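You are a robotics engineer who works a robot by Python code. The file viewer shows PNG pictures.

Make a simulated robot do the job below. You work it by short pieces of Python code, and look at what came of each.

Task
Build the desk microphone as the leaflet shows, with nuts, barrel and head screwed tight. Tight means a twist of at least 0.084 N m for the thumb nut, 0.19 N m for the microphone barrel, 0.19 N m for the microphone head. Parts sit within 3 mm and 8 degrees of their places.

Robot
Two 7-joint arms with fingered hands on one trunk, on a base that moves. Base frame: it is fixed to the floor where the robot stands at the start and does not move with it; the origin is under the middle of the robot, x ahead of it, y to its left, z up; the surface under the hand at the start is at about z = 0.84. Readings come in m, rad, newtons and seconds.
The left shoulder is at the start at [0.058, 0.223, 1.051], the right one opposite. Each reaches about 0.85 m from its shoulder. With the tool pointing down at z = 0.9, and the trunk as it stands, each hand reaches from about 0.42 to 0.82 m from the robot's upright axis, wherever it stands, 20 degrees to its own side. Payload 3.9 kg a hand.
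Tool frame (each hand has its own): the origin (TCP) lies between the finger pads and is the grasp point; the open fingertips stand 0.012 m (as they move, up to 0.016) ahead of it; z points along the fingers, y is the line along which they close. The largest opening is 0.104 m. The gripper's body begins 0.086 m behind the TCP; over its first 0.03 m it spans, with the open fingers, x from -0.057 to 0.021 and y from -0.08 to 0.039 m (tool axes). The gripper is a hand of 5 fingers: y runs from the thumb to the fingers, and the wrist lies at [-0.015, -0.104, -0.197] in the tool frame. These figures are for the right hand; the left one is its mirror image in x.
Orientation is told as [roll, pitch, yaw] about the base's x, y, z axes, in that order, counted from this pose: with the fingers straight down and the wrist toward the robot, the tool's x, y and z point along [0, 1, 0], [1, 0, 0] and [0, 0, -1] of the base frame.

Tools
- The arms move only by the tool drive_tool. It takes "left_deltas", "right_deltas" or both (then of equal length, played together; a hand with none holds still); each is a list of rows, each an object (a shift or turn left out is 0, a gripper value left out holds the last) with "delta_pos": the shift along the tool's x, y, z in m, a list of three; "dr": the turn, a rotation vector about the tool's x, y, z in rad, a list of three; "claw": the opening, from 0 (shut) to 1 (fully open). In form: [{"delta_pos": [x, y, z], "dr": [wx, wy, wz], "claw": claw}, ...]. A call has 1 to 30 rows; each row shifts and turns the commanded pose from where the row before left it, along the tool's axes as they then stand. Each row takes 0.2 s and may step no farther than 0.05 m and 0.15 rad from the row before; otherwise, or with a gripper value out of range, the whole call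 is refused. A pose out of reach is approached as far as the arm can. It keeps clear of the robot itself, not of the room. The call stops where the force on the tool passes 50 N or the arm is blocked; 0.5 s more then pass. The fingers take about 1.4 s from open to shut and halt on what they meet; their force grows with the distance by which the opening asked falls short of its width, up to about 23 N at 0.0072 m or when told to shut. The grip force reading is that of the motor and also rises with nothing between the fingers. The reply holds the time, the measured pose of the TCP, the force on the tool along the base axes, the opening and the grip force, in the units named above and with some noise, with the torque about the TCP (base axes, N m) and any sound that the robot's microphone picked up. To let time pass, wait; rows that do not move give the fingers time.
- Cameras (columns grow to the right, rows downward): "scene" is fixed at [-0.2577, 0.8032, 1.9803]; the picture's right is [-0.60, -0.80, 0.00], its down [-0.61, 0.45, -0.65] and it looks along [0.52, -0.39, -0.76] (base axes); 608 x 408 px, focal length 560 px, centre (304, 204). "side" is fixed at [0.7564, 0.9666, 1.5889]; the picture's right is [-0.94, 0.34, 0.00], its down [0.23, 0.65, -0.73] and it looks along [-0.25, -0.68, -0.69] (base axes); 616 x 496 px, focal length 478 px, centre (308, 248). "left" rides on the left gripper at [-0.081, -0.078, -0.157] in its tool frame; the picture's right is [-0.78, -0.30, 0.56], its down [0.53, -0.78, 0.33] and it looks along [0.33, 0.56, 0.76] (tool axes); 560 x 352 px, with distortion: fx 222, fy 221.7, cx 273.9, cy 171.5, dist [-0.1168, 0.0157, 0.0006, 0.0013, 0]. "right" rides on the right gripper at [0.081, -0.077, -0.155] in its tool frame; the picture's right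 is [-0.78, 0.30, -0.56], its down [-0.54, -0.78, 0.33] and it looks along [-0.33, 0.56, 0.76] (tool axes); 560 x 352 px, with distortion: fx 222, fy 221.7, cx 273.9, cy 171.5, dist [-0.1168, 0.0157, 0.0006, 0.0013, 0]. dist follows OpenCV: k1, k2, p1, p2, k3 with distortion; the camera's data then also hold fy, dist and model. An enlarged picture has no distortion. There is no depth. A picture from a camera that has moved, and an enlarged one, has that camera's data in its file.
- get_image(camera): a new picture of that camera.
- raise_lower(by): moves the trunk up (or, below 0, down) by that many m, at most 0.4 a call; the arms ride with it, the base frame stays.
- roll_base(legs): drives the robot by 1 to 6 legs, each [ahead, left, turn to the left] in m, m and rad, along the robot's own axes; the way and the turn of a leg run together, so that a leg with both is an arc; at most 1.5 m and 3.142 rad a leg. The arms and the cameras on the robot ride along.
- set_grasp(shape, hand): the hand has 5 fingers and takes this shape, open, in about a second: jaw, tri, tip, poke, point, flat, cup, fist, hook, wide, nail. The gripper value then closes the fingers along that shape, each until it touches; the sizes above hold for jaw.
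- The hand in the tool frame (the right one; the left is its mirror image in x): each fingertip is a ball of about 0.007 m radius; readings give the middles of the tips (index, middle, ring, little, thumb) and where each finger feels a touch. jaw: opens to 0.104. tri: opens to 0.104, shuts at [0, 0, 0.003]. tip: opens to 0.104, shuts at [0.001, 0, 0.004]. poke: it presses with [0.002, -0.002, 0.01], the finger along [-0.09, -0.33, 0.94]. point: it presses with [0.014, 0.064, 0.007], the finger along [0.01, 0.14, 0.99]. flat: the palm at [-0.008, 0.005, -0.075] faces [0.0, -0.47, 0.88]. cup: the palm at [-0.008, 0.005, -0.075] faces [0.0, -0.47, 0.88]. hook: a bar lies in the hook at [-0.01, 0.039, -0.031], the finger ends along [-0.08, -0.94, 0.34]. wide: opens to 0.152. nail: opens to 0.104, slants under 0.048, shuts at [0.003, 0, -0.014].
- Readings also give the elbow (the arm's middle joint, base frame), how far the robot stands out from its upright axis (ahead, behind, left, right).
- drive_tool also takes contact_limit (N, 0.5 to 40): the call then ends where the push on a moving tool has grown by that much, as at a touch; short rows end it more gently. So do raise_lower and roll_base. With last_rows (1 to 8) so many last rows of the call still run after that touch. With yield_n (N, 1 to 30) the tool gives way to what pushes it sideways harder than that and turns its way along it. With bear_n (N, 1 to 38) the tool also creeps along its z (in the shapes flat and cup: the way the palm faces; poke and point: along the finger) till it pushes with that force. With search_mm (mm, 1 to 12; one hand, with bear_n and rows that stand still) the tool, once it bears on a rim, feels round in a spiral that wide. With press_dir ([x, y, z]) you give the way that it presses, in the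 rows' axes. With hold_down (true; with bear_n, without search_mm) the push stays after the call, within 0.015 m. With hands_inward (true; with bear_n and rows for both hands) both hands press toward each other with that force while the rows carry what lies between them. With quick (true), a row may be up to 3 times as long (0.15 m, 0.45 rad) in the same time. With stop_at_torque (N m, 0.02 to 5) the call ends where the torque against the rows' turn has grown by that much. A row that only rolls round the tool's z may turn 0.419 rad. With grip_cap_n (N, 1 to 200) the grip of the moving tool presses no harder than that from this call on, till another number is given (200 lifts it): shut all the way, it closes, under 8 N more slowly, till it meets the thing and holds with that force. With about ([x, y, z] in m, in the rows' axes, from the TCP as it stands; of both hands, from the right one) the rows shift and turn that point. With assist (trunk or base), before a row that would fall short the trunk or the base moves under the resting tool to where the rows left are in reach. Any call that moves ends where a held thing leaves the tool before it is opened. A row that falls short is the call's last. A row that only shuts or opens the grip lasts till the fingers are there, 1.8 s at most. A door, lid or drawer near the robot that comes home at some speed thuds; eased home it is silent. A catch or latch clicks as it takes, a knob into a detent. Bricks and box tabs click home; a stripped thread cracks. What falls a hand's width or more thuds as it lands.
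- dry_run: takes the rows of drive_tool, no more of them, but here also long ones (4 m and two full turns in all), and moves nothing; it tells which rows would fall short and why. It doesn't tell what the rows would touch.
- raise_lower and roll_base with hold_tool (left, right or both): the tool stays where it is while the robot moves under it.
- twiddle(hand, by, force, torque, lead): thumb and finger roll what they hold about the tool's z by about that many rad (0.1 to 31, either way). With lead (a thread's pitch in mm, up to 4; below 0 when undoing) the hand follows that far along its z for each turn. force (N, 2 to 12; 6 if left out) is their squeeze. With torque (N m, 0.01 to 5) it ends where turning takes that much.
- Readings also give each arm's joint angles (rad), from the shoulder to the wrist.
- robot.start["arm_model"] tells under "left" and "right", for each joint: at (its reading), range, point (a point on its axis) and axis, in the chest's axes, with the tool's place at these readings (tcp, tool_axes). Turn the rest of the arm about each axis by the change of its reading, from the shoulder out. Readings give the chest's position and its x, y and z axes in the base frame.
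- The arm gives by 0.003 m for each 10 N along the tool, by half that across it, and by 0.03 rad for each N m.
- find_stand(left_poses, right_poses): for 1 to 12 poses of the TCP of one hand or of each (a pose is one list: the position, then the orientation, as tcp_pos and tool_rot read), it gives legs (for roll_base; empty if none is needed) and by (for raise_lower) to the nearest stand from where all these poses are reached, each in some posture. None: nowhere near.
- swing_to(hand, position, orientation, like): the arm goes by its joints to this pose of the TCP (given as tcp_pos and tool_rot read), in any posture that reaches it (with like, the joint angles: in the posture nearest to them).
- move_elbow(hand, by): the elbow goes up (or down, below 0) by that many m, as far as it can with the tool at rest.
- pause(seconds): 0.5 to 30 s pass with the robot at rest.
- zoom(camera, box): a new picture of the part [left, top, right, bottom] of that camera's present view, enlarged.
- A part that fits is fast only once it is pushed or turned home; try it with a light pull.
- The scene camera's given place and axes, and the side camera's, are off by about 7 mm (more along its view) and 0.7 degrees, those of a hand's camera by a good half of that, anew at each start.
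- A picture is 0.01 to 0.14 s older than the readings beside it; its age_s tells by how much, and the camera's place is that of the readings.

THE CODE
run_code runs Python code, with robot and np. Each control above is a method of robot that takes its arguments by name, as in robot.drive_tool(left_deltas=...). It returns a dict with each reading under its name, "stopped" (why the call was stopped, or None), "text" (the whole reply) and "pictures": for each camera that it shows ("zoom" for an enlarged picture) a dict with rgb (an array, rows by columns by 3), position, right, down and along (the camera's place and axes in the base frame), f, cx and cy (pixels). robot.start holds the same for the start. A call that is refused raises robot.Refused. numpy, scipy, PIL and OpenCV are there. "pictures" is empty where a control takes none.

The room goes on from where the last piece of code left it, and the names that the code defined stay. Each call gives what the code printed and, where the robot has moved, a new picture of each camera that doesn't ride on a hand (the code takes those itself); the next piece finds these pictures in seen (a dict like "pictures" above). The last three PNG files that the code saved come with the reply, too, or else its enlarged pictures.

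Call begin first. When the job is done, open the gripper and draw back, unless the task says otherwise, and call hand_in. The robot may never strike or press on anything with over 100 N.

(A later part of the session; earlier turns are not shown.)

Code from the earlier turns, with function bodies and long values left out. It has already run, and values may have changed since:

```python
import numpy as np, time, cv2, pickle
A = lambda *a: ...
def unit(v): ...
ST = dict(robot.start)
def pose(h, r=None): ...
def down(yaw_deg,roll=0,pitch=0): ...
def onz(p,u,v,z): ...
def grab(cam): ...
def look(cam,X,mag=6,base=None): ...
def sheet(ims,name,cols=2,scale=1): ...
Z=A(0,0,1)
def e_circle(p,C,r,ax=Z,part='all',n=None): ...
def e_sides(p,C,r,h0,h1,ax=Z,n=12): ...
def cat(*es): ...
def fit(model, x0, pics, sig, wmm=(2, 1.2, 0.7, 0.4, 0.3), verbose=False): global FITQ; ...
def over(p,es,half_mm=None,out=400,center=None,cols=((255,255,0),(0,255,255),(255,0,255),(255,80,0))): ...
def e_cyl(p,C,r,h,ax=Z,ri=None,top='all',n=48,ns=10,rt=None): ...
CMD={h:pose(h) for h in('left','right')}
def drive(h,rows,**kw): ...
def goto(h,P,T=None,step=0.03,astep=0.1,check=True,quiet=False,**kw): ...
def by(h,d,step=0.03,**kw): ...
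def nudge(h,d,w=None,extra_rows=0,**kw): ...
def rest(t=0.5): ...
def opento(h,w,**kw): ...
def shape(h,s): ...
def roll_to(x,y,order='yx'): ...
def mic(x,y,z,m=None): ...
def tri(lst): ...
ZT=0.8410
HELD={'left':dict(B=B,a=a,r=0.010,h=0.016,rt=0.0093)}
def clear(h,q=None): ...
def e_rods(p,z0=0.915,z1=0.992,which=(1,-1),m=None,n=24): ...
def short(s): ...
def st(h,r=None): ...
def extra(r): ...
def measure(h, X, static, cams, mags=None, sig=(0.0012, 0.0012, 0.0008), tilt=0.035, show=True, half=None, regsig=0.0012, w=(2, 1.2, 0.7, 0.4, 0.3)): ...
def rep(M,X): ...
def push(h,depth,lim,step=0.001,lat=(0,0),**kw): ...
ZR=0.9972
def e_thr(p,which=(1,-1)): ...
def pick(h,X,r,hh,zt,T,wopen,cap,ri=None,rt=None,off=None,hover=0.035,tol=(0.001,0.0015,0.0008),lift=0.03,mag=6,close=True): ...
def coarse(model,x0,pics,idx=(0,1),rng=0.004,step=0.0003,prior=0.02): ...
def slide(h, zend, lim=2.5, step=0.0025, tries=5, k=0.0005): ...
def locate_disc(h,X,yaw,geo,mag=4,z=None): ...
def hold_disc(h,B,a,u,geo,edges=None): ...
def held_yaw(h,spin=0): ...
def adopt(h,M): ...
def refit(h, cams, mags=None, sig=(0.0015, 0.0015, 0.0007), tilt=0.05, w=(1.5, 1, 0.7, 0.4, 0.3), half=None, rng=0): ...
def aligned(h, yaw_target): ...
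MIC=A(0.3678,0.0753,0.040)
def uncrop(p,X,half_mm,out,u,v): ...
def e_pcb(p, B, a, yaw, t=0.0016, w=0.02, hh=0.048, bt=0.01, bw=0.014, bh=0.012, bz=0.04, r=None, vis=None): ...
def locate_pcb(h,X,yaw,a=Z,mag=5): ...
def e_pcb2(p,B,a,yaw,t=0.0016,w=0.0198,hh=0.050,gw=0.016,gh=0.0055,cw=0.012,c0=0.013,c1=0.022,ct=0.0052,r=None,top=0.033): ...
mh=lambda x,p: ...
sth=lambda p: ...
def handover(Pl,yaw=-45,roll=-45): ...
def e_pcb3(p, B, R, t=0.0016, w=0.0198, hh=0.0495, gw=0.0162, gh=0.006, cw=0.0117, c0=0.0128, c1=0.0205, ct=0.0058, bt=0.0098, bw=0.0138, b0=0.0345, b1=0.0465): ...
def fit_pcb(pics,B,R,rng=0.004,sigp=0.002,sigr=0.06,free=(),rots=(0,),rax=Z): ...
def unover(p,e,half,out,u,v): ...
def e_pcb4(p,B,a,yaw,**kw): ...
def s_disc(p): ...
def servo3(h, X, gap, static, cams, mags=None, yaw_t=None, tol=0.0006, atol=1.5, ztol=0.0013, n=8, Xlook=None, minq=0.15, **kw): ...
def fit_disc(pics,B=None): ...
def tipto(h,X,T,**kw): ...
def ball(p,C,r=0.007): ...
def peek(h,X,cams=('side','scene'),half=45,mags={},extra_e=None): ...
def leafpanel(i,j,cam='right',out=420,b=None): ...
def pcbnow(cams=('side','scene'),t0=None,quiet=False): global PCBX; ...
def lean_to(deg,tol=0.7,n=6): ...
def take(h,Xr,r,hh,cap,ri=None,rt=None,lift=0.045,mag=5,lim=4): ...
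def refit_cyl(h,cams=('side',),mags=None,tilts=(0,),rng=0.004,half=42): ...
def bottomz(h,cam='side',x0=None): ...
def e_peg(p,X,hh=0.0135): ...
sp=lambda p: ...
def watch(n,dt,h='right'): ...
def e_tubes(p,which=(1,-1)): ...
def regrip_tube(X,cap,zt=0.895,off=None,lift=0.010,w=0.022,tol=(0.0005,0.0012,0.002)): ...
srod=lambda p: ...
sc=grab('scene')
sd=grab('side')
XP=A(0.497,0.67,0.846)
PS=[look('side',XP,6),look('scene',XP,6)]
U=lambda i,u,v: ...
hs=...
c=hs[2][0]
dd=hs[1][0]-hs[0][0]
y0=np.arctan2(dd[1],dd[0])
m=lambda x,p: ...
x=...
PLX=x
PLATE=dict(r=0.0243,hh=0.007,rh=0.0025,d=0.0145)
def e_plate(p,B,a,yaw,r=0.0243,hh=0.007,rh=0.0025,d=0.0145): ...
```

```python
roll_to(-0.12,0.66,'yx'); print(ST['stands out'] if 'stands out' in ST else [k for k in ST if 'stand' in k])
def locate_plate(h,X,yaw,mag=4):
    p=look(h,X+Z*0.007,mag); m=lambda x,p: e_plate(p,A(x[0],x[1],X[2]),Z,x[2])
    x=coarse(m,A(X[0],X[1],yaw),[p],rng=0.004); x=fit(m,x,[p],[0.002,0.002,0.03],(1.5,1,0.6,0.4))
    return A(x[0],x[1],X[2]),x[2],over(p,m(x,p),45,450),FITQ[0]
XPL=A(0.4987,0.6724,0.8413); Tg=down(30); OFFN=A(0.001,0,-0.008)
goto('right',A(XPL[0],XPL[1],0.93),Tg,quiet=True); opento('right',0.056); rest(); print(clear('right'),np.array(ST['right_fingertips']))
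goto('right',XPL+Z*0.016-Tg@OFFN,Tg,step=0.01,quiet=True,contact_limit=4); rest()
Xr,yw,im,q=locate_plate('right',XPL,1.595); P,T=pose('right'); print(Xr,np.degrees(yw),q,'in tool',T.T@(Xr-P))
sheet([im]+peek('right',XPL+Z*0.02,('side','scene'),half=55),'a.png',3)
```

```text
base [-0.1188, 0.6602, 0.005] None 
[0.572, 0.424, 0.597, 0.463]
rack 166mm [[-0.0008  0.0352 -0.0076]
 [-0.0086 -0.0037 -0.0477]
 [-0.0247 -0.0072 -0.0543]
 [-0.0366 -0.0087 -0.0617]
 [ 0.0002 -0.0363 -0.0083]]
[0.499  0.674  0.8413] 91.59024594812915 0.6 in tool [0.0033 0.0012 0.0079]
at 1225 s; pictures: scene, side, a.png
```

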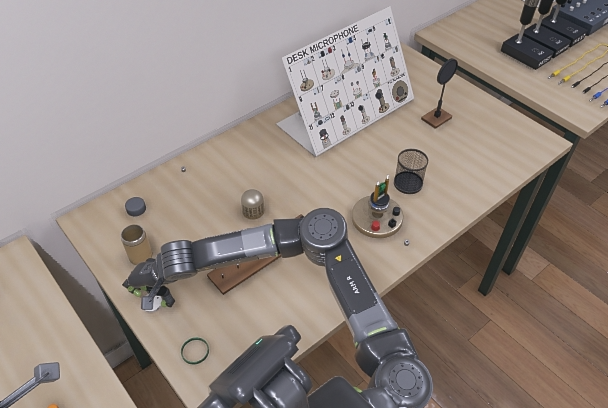

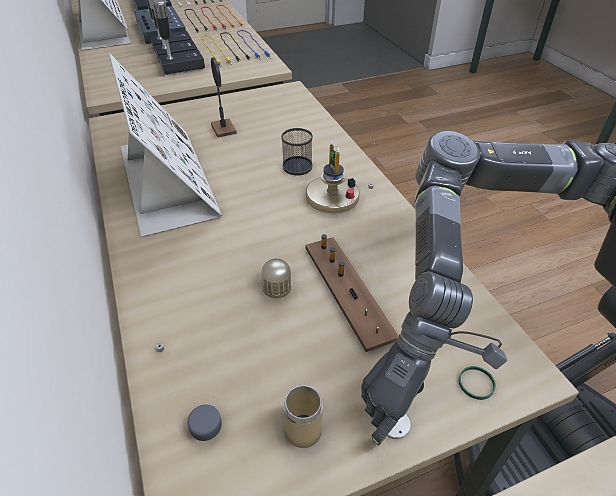

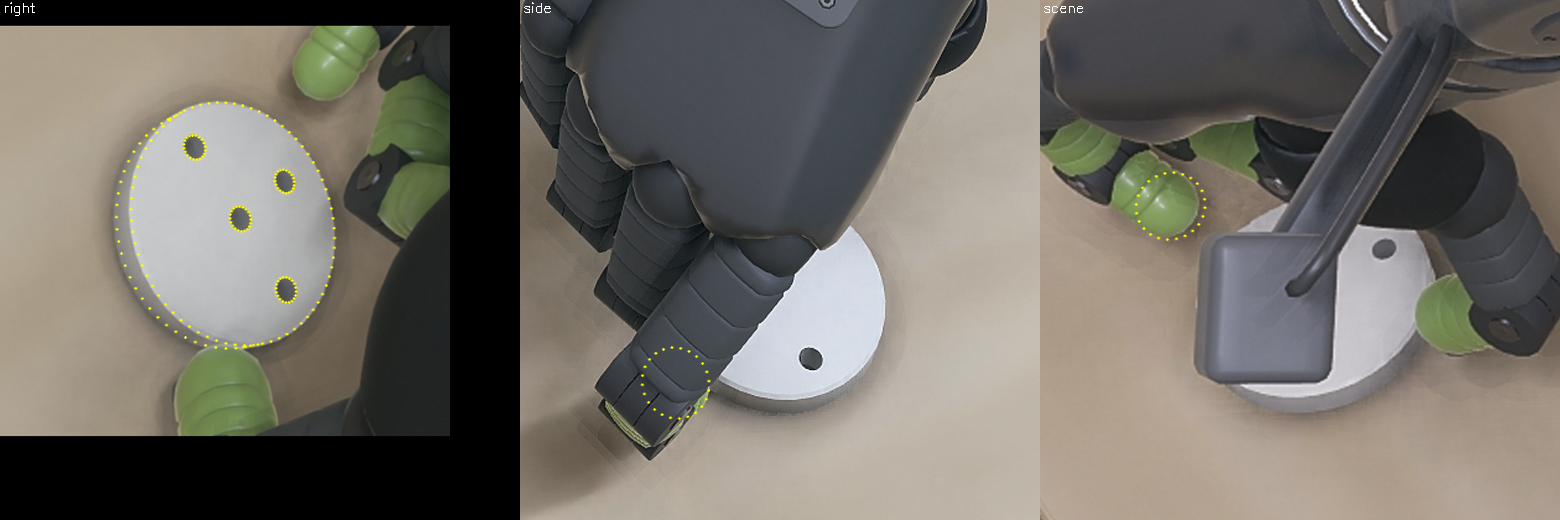

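```python
OFFN=A(0.0003,-0.0004,0)
for k in range(6):
    P,T=pose('right'); e=T.T@(Xr-P)-OFFN; e[2]-=0.0035; print((e*1000).round(1),q)
    if abs(e[0])<0.0006 and abs(e[1])<0.001 and abs(e[2])<0.0015: break
    nudge('right',T@e*0.6); rest(); Xr,yw,im,q=locate_plate('right',Xr,yw)
opento('right',0.0505); rest(); print(st('right'),np.array(ST['right_fingertips'])[[0,4]])
r=drive('right',[{}]*10,bear_n=3); print(st('right'),extra(r))
Xr,yw,im,q=locate_plate('right',Xr,yw); P,T=pose('right'); print('in tool',T.T@(Xr-P),q,np.array(ST['right_fingertips'])[[0,4]],ST.get('right_touch'))
sheet([im]+peek('right',XPL+Z*0.01,('side','scene'),half=55),'a.png',3)
```

```text
[3.  1.6 4.4] 0.6
[1.1 0.1 0.5] 0.85
[-1.6  0.4  0.1] 0.59
[0.1 2.  1. ] 0.63
[-1.5  1.  -0.2] 0.57
[ 0.3 -1.5  1.5] 0.61
r p=[0.4992 0.6737 0.844 ] rpy=[ 0.2  0.3 30. ] F=[-0.3  0.  -0. ] T=[-0.01, 0.02, 0.01] w=0.0503 g=0.0 [[ 0.0009  0.0316 -0.012 ]
 [ 0.0003 -0.0327 -0.0127]]
r p=[0.5001 0.674  0.8349] rpy=[ 0.2  0.2 30. ] F=[-0.3 -0.2  0.8] T=[-0.01, 0.01, -0.04] w=0.05 g=0.2 
in tool [ 0.0003  0.0005 -0.0064] 0.57 [[ 0.0009  0.0316 -0.012 ]
 [ 0.0003 -0.0327 -0.0127]] [[0.0044, 0.03, -0.0038], None, None, None, [-0.0027, -0.0289, -0.0036]]
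at 1235 s; pictures: scene, side, a.png
```

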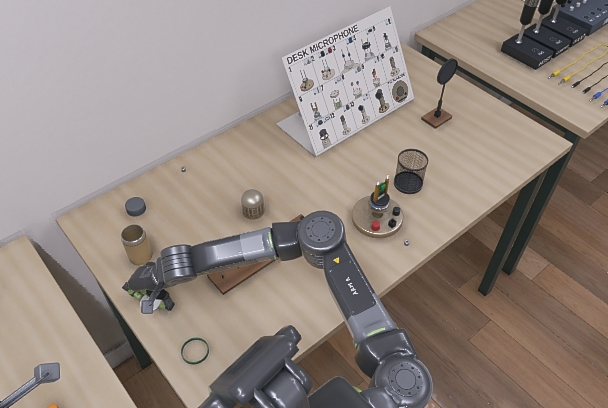

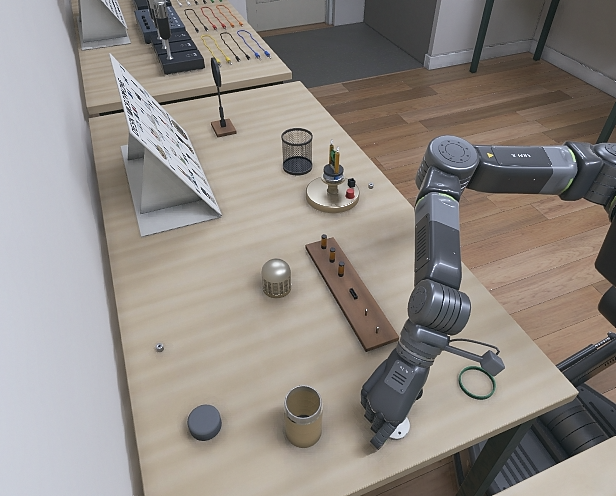

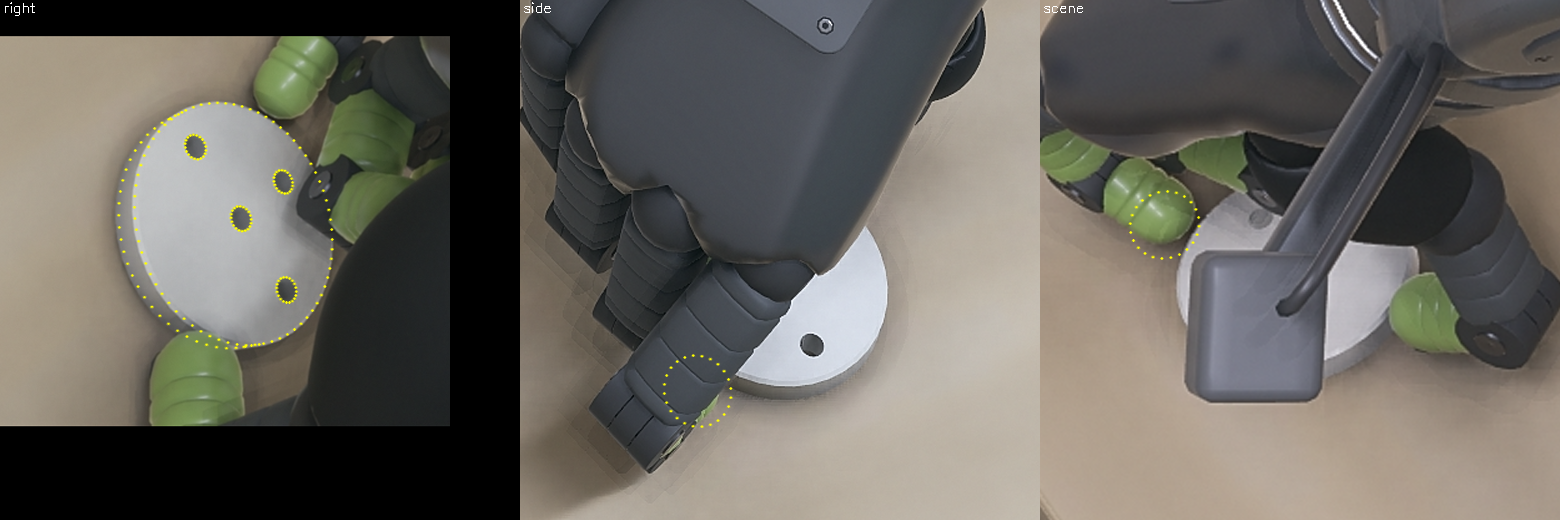

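```python
r=drive('right',[{}]*3+[{'claw':0.0}]+[{}]*4,bear_n=4,grip_cap_n=6); print(st('right'),extra(r),ST.get('right_touch'))
P,T=pose('right'); C0=T.T@(A(Xr[0],Xr[1],0.8413)-P); u0=T.T@A(np.cos(yw),np.sin(yw),0)
by('right',A(0,0,0.014),0.002,quiet=True); rest(1); print(st('right'),ST.get('right_touch'))
hold_disc('right',C0,T.T@Z,u0,PLATE,edges=e_plate)
ims=refit('right',('right','side'),{'right':4},half=40,rng=0.002)
rest(5); ims+=refit('right',('right','side'),{'right':4},half=40); print(st('right'),ST.get('right_touch'))
sheet(ims,'a.png',4)
```

```text
r p=[0.4996 0.6745 0.8326] rpy=[ 0.1  0.  30.1] F=[ 0.1 -0.   2.7] T=[0.05, -0.02, -0.04] w=0.0442 g=6.0  [[0.0019, 0.0258, -0.0128], None, None, None, [0.0013, -0.0234, -0.0155]]
r p=[0.5003 0.6735 0.8455] rpy=[ 0.1  0.1 30.1] F=[-0.1  0.2 -0.4] T=[0.0, 0.01, 0.02] w=0.0444 g=6.0 [[0.0019, 0.0264, -0.0146], None, None, None, [0.0017, -0.0227, -0.0147]]
 refit: B [  2.45   1.47 -10.7 ] tilt in tool [ 0.5 -0.1] in room [-0.2  0.4] spin -0.2 shift [ 2.  -0.2 -0.9] q [0.74, 0.32]
 refit: B [  2.69   1.21 -11.13] tilt in tool [0.2 0. ] in room [0.  0.2] spin 0.1 shift [2.8 0.2 0. ] q [0.74, 0.32]
r p=[0.5003 0.6735 0.8455] rpy=[ 0.1  0.1 30.1] F=[ 0.1 -0.1 -0.2] T=[-0.02, 0.02, -0.03] w=0.0444 g=5.6 [[0.0017, 0.0262, -0.0143], None, None, None, [0.0009, -0.0231, -0.0144]]
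at 1246 s; pictures: scene, side, a.png
```

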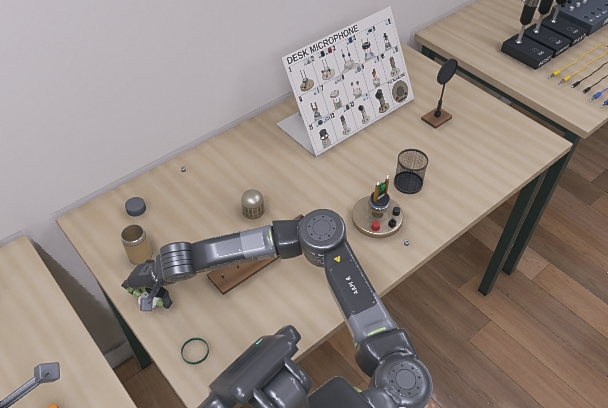

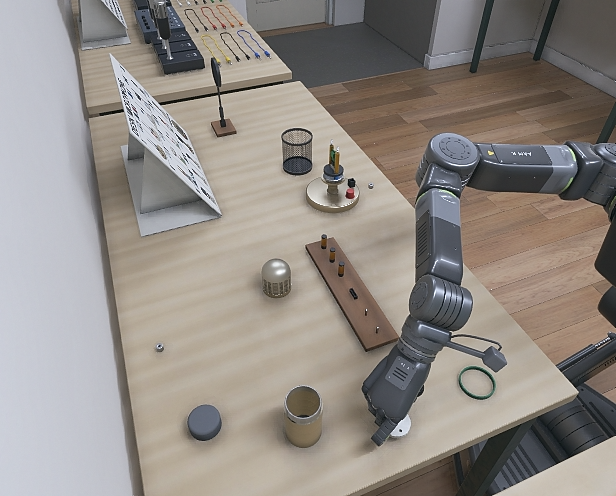

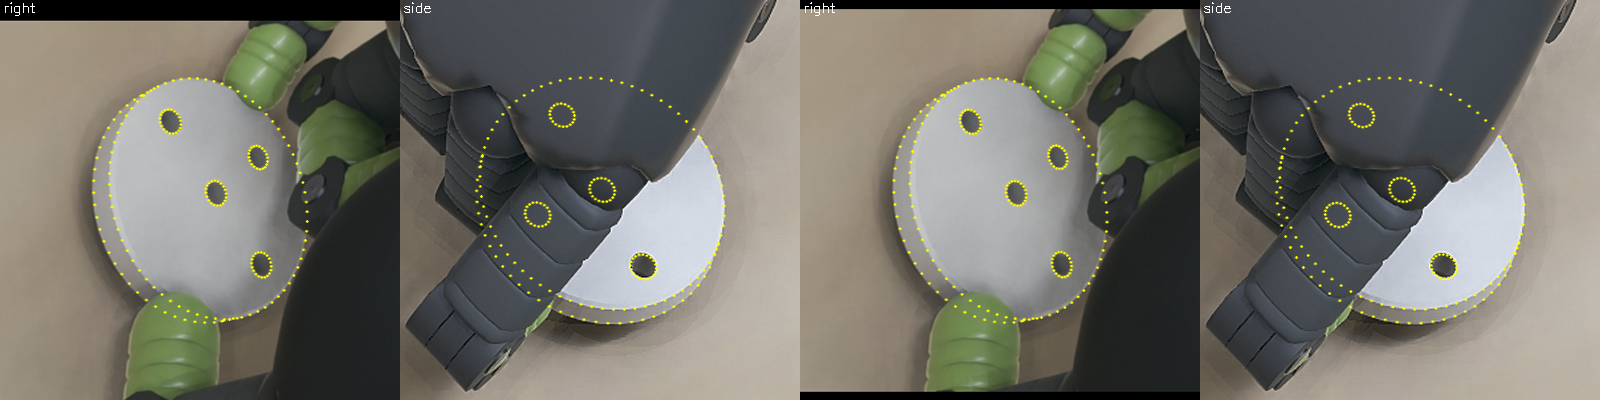

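```python
by('right',A(0,0,0.04),0.008,quiet=True)
goto('right',A(0.42,0.64,1.04),None,step=0.015,quiet=True); rest(); print(st('right'),ST.get('right_touch'),clear('right'))
roll_to(-0.155,0.085,'xy'); print(st('right'),ST.get('right_touch'),clear('right'))
YT=MIC[2]+np.pi/2; RC=mic(0,0,ZR); T=aligned('right',YT)
goto('right',RC+A(0,0,0.013)-T@HELD['right']['B'],T,step=0.01,quiet=True); rest()
ims=refit('right',('right','side','scene'),{'right':4},half=40)
stub=lambda p: cat(e_tubes(p),e_rods(p,0.982,0.994,n=8),e_thr(p))
M=measure('right',RC,stub,('side','scene','right'),{'right':4},half=40); rep(M,RC); print(np.degrees(held_yaw('right',M['spin'])-YT))
sheet(ims+M['ims'],'a.png',3)
```

```text
r p=[0.42   0.6399 1.0389] rpy=[ 0.1  0.1 30.1] F=[-0.   0.3 -0.3] T=[0.03, 0.03, -0.02] w=0.046 g=6.3 [[0.0022, 0.0259, -0.0131], None, None, None, [0.0013, -0.0237, -0.0139]] table 242mm
base [-0.1529, 0.0701, 0.01] None 
r p=[0.3837 0.0583 1.0373] rpy=[ 0.1 -0.2 30.4] F=[ 0.1 -0.3 -0.2] T=[0.01, -0.01, 0.0] w=0.0434 g=6.1 [[0.0012, 0.0252, -0.0137], None, None, None, [0.0021, -0.0238, -0.0143]] mic 194mm
 refit: B [ 1.74  1.72 -9.45] tilt in tool [0.5 1.3] in room [0.8 1.1] spin 0.3 shift [ 0.3 -0.8 -1.4] q [0.59, 0.54, 0.71]
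 off mm [ 3.27 -3.37  9.84] tilt [0.6 1.3] q [0.59, 0.71, 0.58] regq [0.47, 0.35, 0.34] reg [[-0.2, -0.1, -0.0], [-0.1, 0.3, -0.1], [0.4, 1.0, 0.6]]
-0.02151957330283094
at 1259 s; pictures: scene, side, a.png
```

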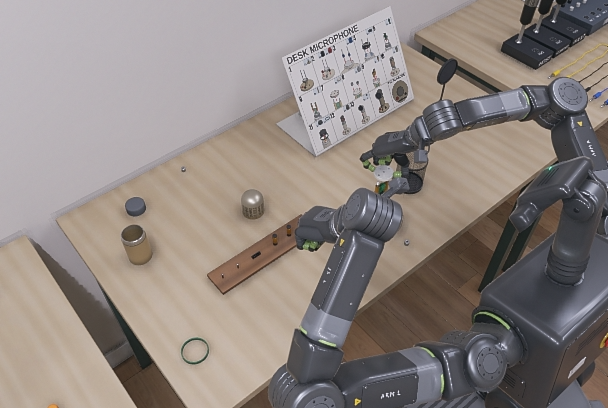

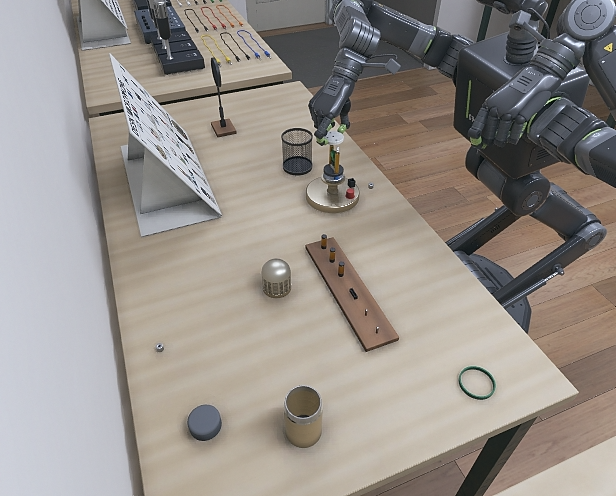

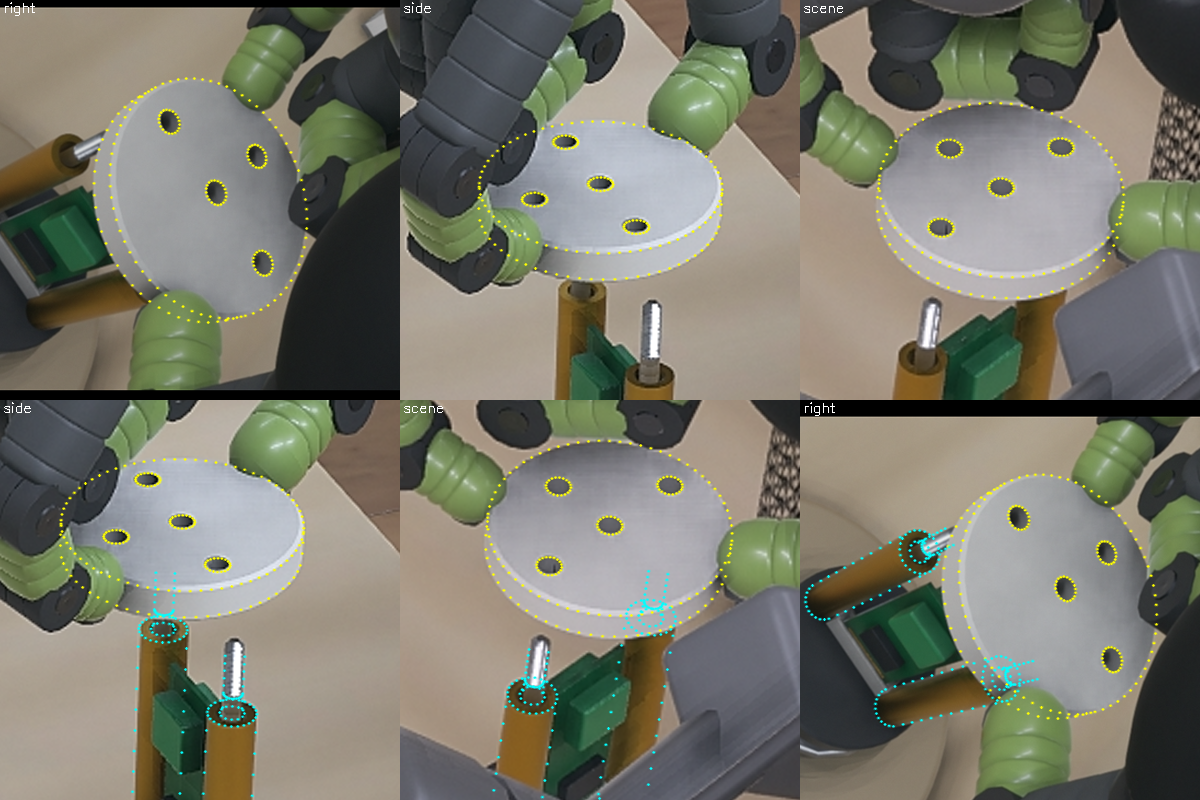

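```python
adopt('right',M)
goto('left',A(0.24,0.50,1.10),down(10),quiet=True)
T=aligned('right',YT); goto('right',CMD['right'][0]+A(-0.003,0.003,-0.004),T,step=0.003,quiet=True)
M=servo3('right',RC,0.003,stub,('side','scene'),yaw_t=YT,atol=0.8,tol=0.0005,half=40,regsig=0.0004,n=10)
sheet(M['ims'],'a.png',3,1.4)
```

```text
servo True [[-0.4, 0.7, 2.7, -1.0], [-0.6, 0.1, 0.5, -0.5], [-0.8, -0.7, 0.0, 1.0], [0.3, 0.4, -0.2, 0.5]]
 off mm [0.26 0.38 2.84] tilt [-1.9 -0.6] q [0.63, 0.73] regq [0.37, 0.46] reg [[-0.1, -0.0, 0.1], [0.0, 0.3, -0.1]]
at 1265 s; pictures: scene, side, a.png
```

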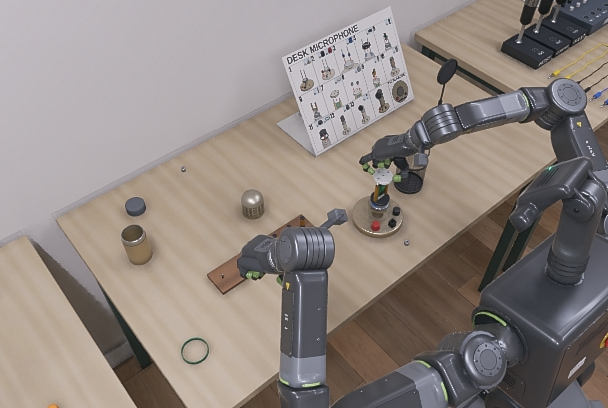

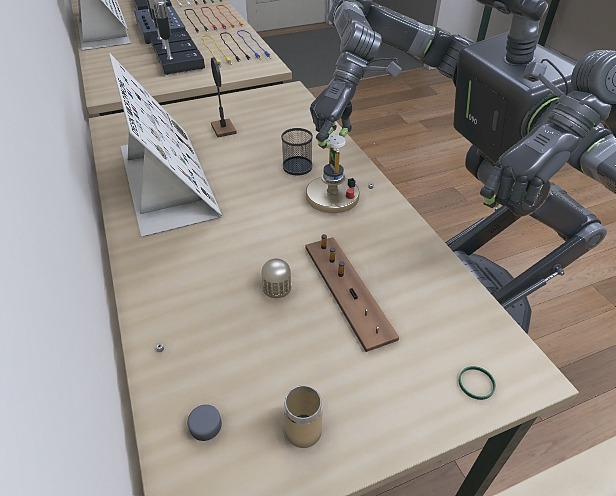

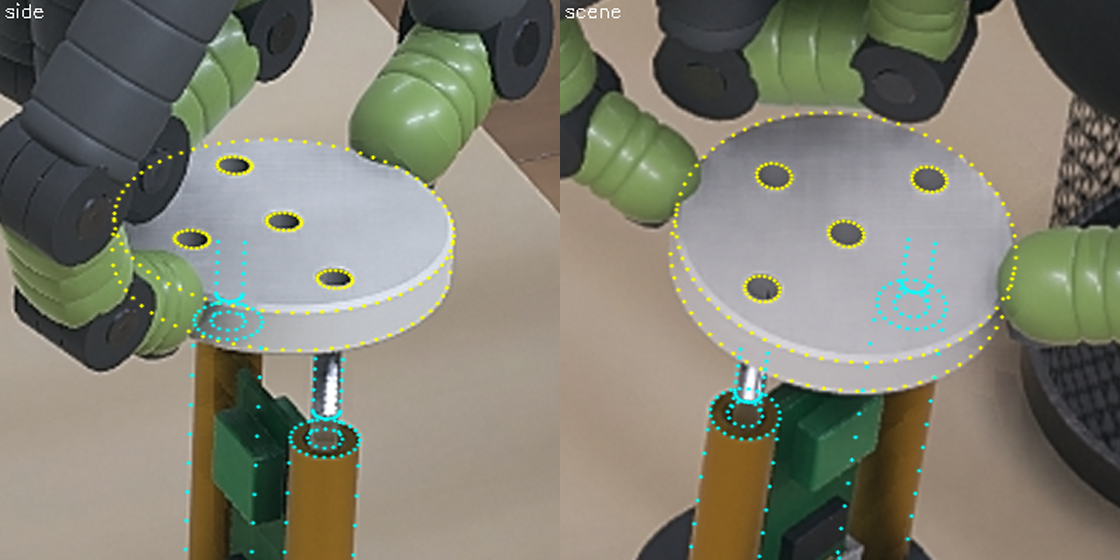

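```python
adopt('right',M); z0=pose('right')[0][2]; zb0=M['B'][2]
s=push('right',0.011,1.2,step=0.001,lat=(-0.0001,-0.0002))
print('bottom z',zb0-(z0-pose('right')[0][2]))
M=measure('right',RC,stub,('side','scene'),half=40,regsig=0.0004); rep(M,RC)
sheet(M['ims'],'a.png',3,1.4)
```

```text
r p=[0.3679 0.0745 0.9893] rpy=[ 0.7 -0.9 30.9] F=[-0.7 -0.6  0.4] T=[-0.01, 0.0, 0.0] w=0.0433 g=6.0 | stopped in row 5 (right hand): touch 
bottom z 0.9975356157442586
 off mm [1.15 0.55 0.59] tilt [ 0.3 -0.1] q [0.63, 0.73] regq [0.38, 0.46] reg [[-0.2, -0.0, 0.1], [0.0, 0.3, -0.1]]
at 1267 s; pictures: scene, side, a.png
```

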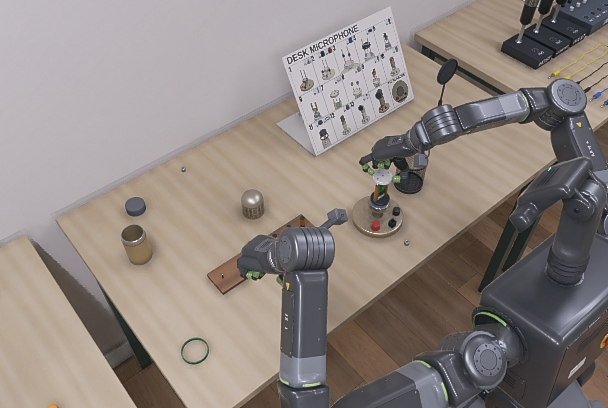

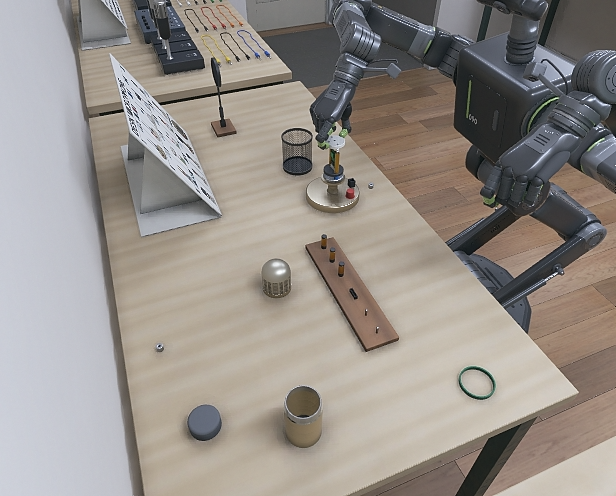

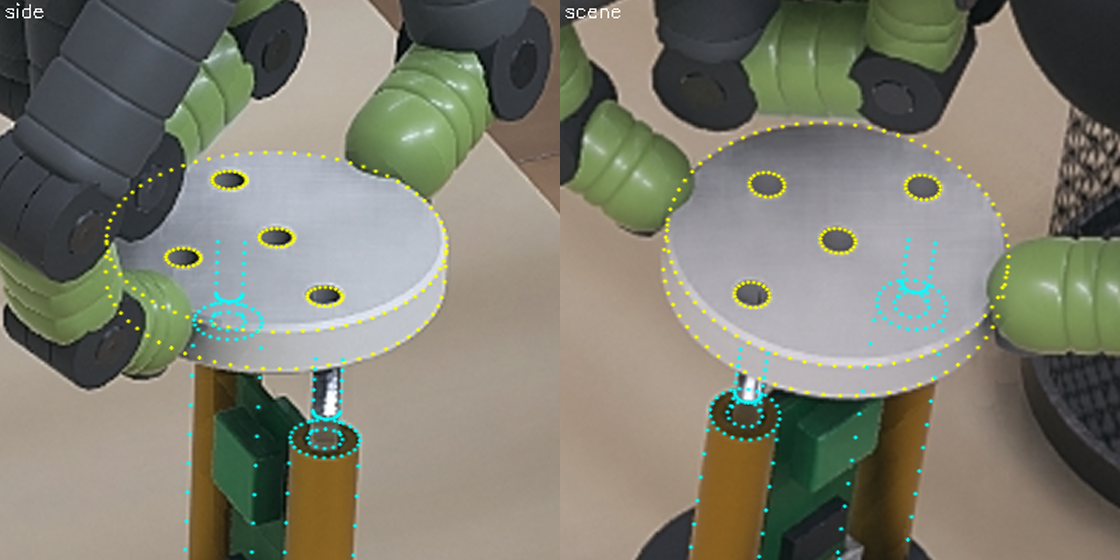

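```python
adopt('right',M)
nudge('right',A(-0.0010,-0.0005,0)); rest(); print(st('right'))
M=measure('right',RC,stub,('side','scene'),half=40,regsig=0.0004); rep(M,RC); adopt('right',M); z0=pose('right')[0][2]; zb0=M['B'][2]
if np.linalg.norm((M['B']-RC)[:2])<0.0009:
    s=push('right',0.008,1.5,step=0.001)
    print('bottom z',zb0-(z0-pose('right')[0][2]))
    M=measure('right',RC,stub,('side','scene'),half=40,regsig=0.0004); rep(M,RC)
sheet(M['ims'],'a.png',3,1.4)
```

```text
r p=[0.3685 0.0744 0.9912] rpy=[ 0.7 -0.9 30.9] F=[-0.1  0.1  0. ] T=[-0.01, 0.01, 0.0] w=0.0433 g=5.9
 off mm [0.15 0.38 0.82] tilt [-0.1 -0.1] q [0.63, 0.76] regq [0.39, 0.47] reg [[-0.1, -0.0, 0.1], [0.0, 0.3, -0.1]]
r p=[0.3653 0.0733 0.9814] rpy=[ 0.7 -0.9 30.9] F=[-0.4 -0.1 -0.3] T=[0.06, -0.01, 0.01] w=0.0438 g=6.0 | None 
bottom z 0.9882188859651436
 off mm [-2.57 -1.45 -8.52] tilt [ 2.8 -1.1] q [0.28, 0.17] regq [0.29, 0.25] reg [[-0.2, 0.0, 0.0], [0.0, 0.3, -0.2]]
at 1270 s; pictures: scene, side, a.png
```

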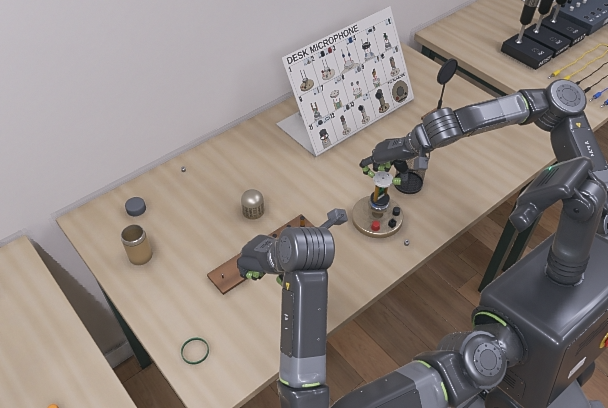

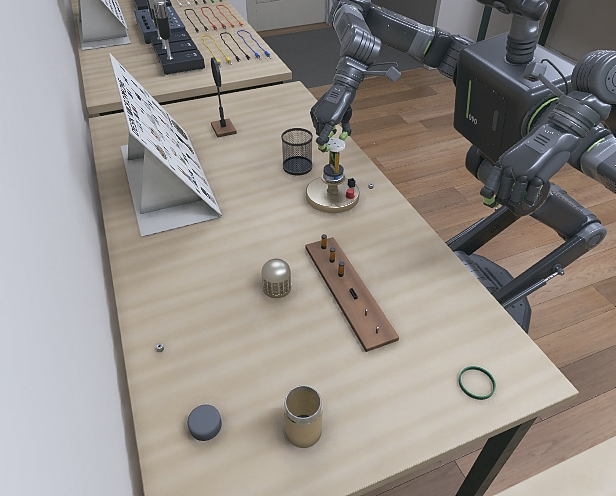

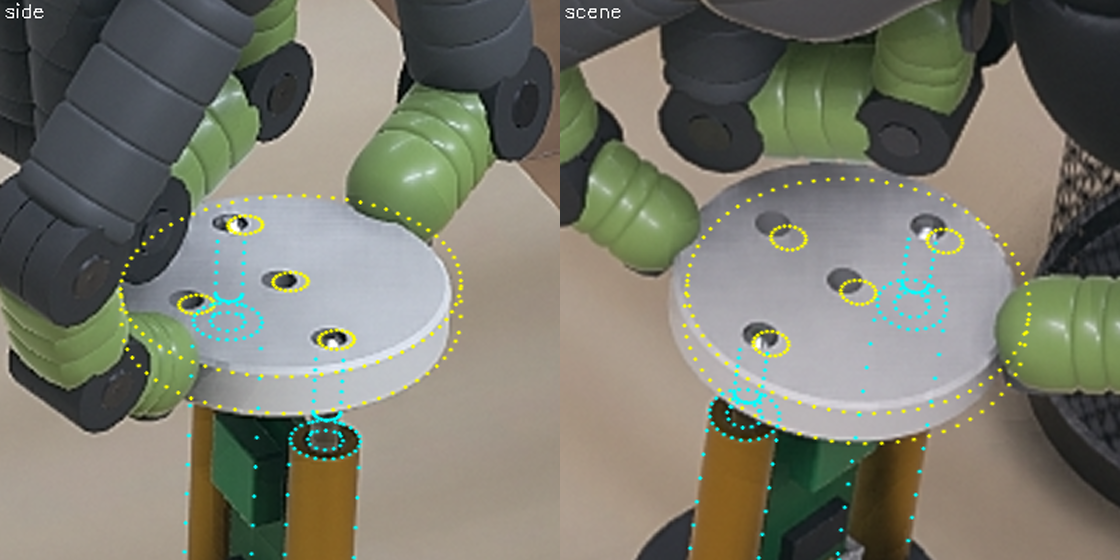

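```python
s=push('right',0.011,2.0,step=0.001,lat=(0.0005,0.0003)); print(ST.get('right_touch'))
sheet(peek('right',mic(0,0,0.985),('side','scene','right'),half=42,mags={'right':3.5},extra_e=lambda p:e_plate(p,mic(0,0,0.9808),Z,YT)),'a.png',3)
```

```text
r p=[0.3667 0.0749 0.9777] rpy=[ 0.7 -0.9 30.9] F=[-1.  -0.3 -0.2] T=[-0.01, 0.01, -0.03] w=0.0441 g=6.2 | stopped in row 6 (right hand): touch 
[[0.0025, 0.0248, -0.0141], None, None, None, [0.0014, -0.0227, -0.0138]]
at 1272 s; pictures: scene, side, a.png
```

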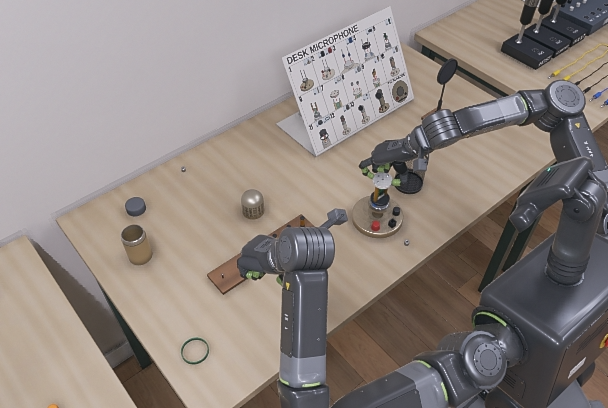

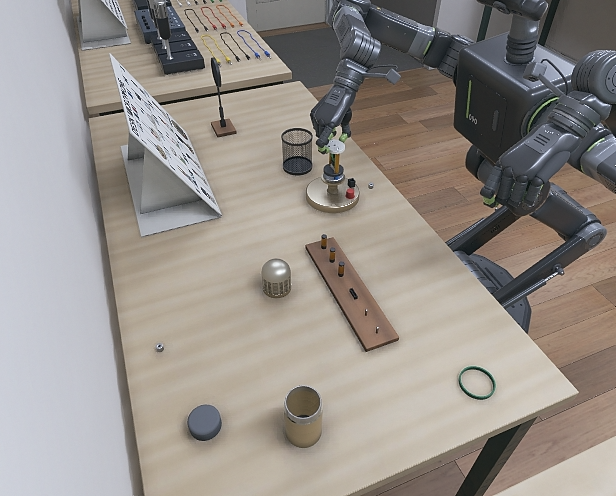

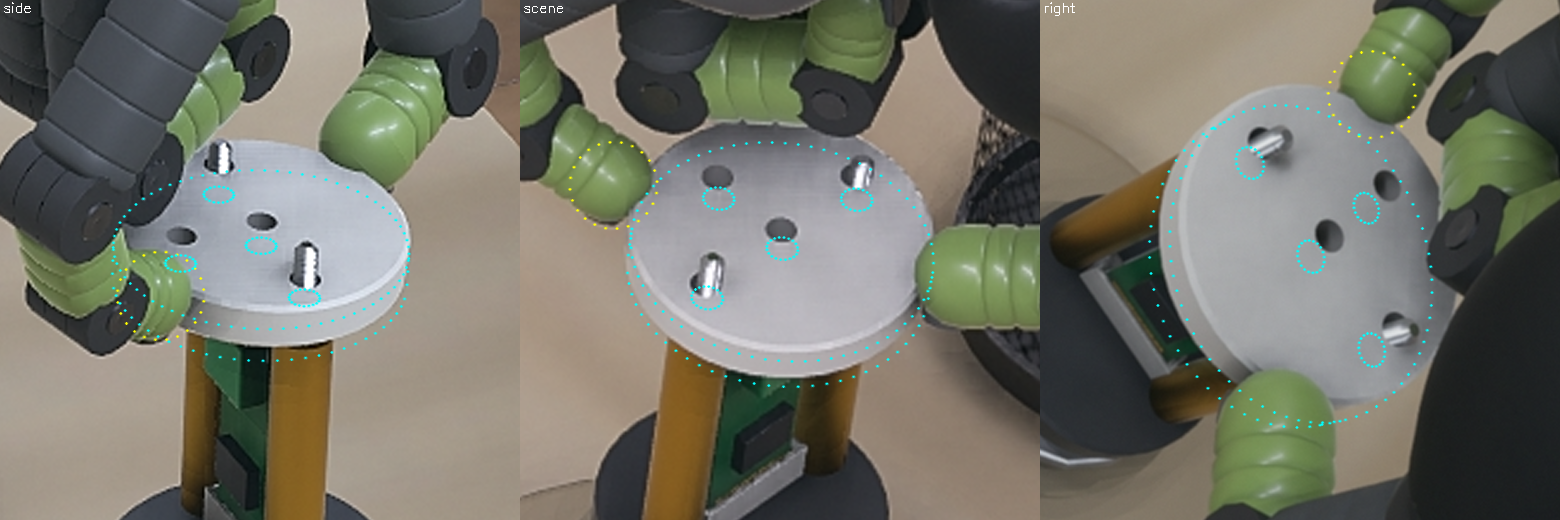

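```python
s=slide('right',0.9715,lim=2.0,step=0.001); print(ST.get('right_touch'))
ims=peek('right',mic(0,0,0.985),('side','scene'),half=42,extra_e=lambda p:e_plate(p,mic(0,0,0.9808),Z,YT))
r=drive('right',[{'claw':0.049/0.104},{},{'claw':0.053/0.104},{},{'claw':0.06/0.104},{}]); print(short(r['stopped']),extra(r)); opento('right',0.062); rest()
by('right',A(0,0,0.06),0.006,quiet=True,contact_limit=3); rest()
def fit_plate(pics):
    m=lambda x,p: e_plate(p,mic(x[0],x[1],0.9808+x[2]),unit(A(x[3],x[4],1)),YT+x[5])
    x=fit(m,np.zeros(6),pics,[0.001,0.001,0.0015,0.04,0.04,0.02],(2,1.2,0.7,0.4,0.3)); print('plate off',(x[:3]*1000).round(1),'tilt/yaw',np.degrees(x[3:]).round(1),FITQ)
    global PLX; PLX=x
    return [over(p,m(x,p),45,520,center=mic(0,0,0.97)) for p in pics]
ims+=fit_plate([look('side',mic(0,0,0.97),6),look('scene',mic(0,0,0.97),6)])
sheet(ims,'a.png',2)
```

```text
r p=[0.3667 0.0753 0.974 ] rpy=[ 0.7 -0.9 30.9] F=[-1.8 -1.4  1. ] T=[-0.04, -0.04, 0.02] w=0.0441 g=6.6 | stopped in row 7 (right hand): touch 
r p=[0.3663 0.075  0.974 ] rpy=[ 0.7 -0.9 30.9] F=[-0.  -0.4  0.8] T=[0.0, 0.01, 0.02] w=0.0441 g=6.0 | stopped in row 3 (right hand): touch 
r p=[0.3667 0.0743 0.9724] rpy=[ 0.7 -0.9 30.9] F=[-0.1 -0.9  1.7] T=[-0.03, 0.0, 0.03] w=0.0442 g=5.7 | stopped in row 3 (right hand): touch 
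[[0.0022, 0.026, -0.014], None, None, None, [0.0016, -0.0229, -0.0148]]
None 
plate off [-0.2  0.6  1. ] tilt/yaw [ 0.   0.9 -1. ] [0.63, 0.78]
at 1285 s; pictures: scene, side, a.png
```

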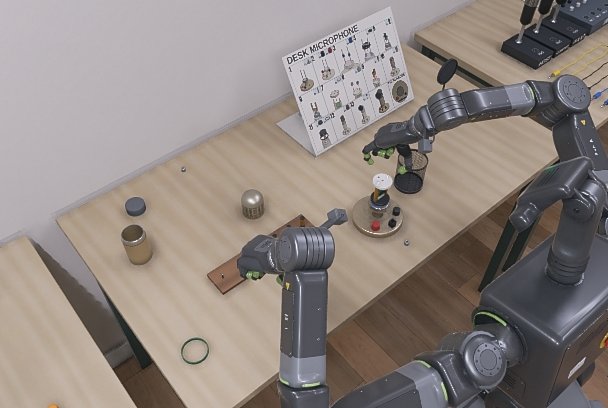

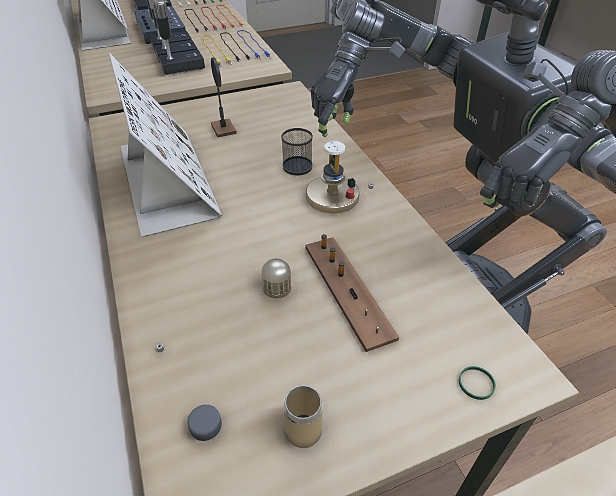

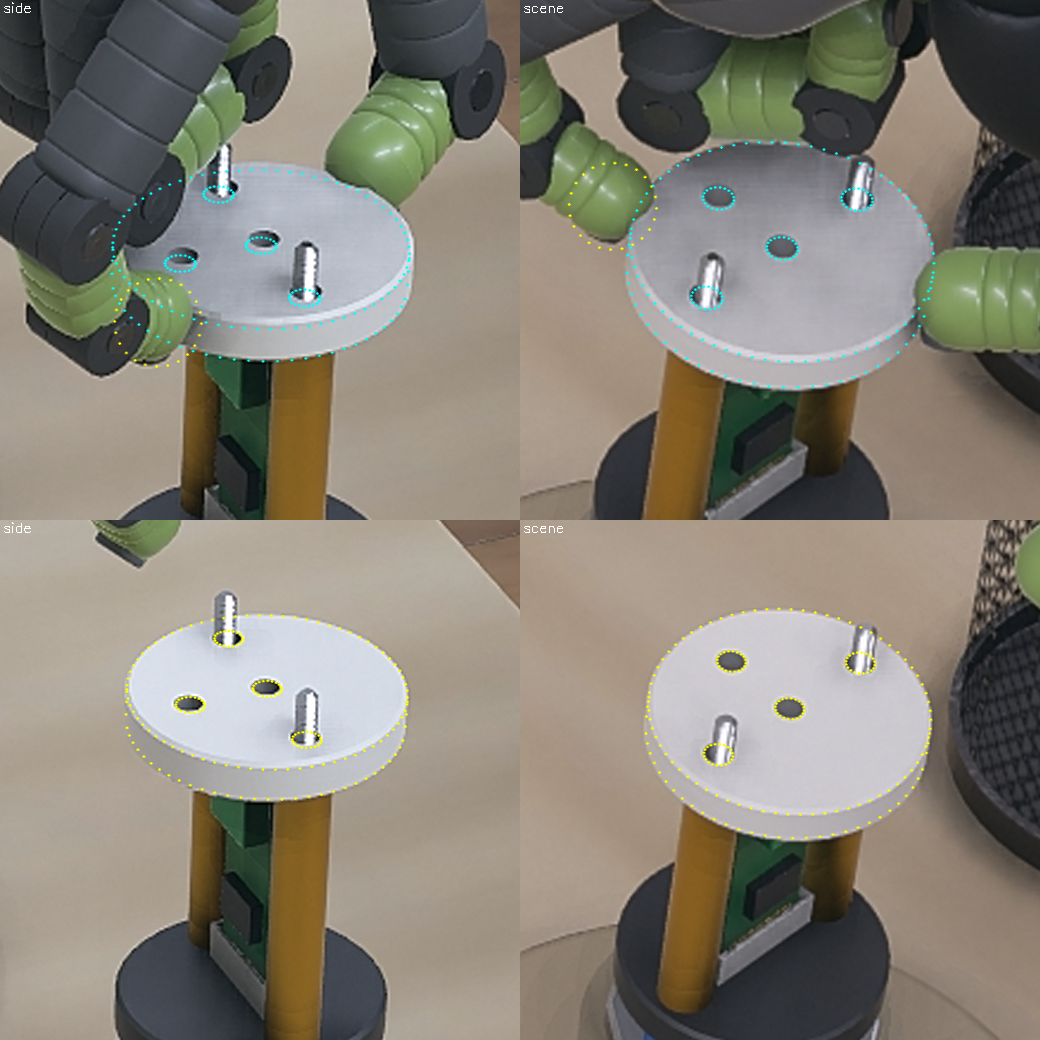

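```python
def fit_cyl(X,r,hh,ri=None,cams=('side','scene'),half=None,rng=0.006,mags=None,sr=0.001,sh=0.002,pics=None,out=420):
    pics=pics or [p for p in[look(c,A(X[0],X[1],ZT+hh/2),(mags or {}).get(c,6)) for c in cams] if p]
    m=lambda x,p: e_cyl(p,A(x[0],x[1],x[4]),x[2],x[3],ri=None if ri is None else x[5])
    x=A(X[0],X[1],r,hh,X[2] if len(X)>2 else 0.8413,ri or 0.002)
    if rng: x=coarse(m,x,pics,rng=rng,step=0.0004)
    x=fit(m,x,pics,[0.002,0.002,sr,sh,0.0005,0.0005],(2,1.2,0.7,0.4,0.3)); print('cyl',x,FITQ)
    return x,[over(p,m(x,p),half or max(r,hh/2)*2200,out) for p in pics]
x2,ims=fit_cyl((0.2586,0.0723),0.0065,0.011,0.0025)
sc=grab('scene'); sd=grab('side'); print(tri([(sc,183.5,169),(sd,159.5,348)]))
Xn=tri([(sc,183.5,169),(sd,159.5,348)])[0]
x1,ims2=fit_cyl(Xn[:2],0.0065,0.011,0.0025)
sheet(ims+ims2,'a.png',4)
```

```text
cyl [0.2583 0.0731 0.0062 0.0107 0.8415 0.0024] [0.84, 0.83]
(array([0.8403, 0.3942, 0.8451]), array([0.5, 0.5]))
cyl [0.8395 0.3948 0.0064 0.0106 0.8405 0.0024] [0.84, 0.88]
at 1285 s; pictures: a.png
```

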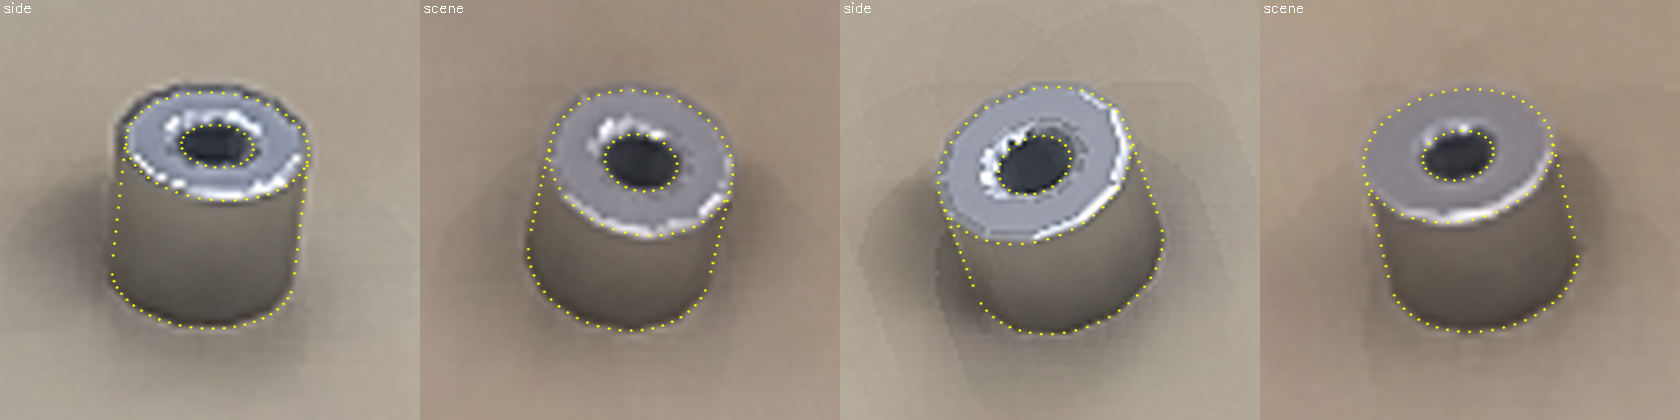

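```python
goto('right',A(0.33,-0.02,1.08),down(20),quiet=True); shape('right','tri'); opento('right',0.026)
roll_to(-0.20,0.07,'xy')
NUT=dict(r=0.0065,hh=0.011,ri=0.0025)
goto('right',A(0.255,0.06,1.06),down(20),quiet=True); print(clear('right'))
Xr,im=pick('right',A(0.2583,0.0731,0.8413),0.0065,0.011,0.8505,down(20),0.026,4,ri=0.0025,close=False,off=A(0.0002,0.0005,0.0037),tol=(0.0006,0.0012,0.0008))
print(st('right'),ST.get('right_touch'))
sheet([im]+peek('right',Xr+Z*0.01,('side','right'),half=40,mags={'right':4}),'a.png',3)
```

```text
base [-0.1967, 0.0719, 0.005] None 
mic 265mm
 seen [0.2595 0.0728 0.8413] 0.63 mic 150mm
 tool err mm [[0.4, -0.4, 4.4], [1.6, 0.8, 1.3], [0.7, 2.6, 1.5], [0.1, 1.3, 1.2], [-0.7, 0.1, 1.1], [-0.7, 0.9, 0.1], [-4.3, -1.1, -1.3], [-4.3, -0.9, -1.4]] q 0.64
r p=[0.2581 0.0767 0.8528] rpy=[-0.2 -0.7 21.1] F=[-10.    7.3   3.9] T=[-0.19, -0.46, 0.44] w=0.0264 g=0.1 [None, [-0.0144, 0.0474, -0.0238], None, None, None]
at 1307 s; pictures: scene, side, a.png
```

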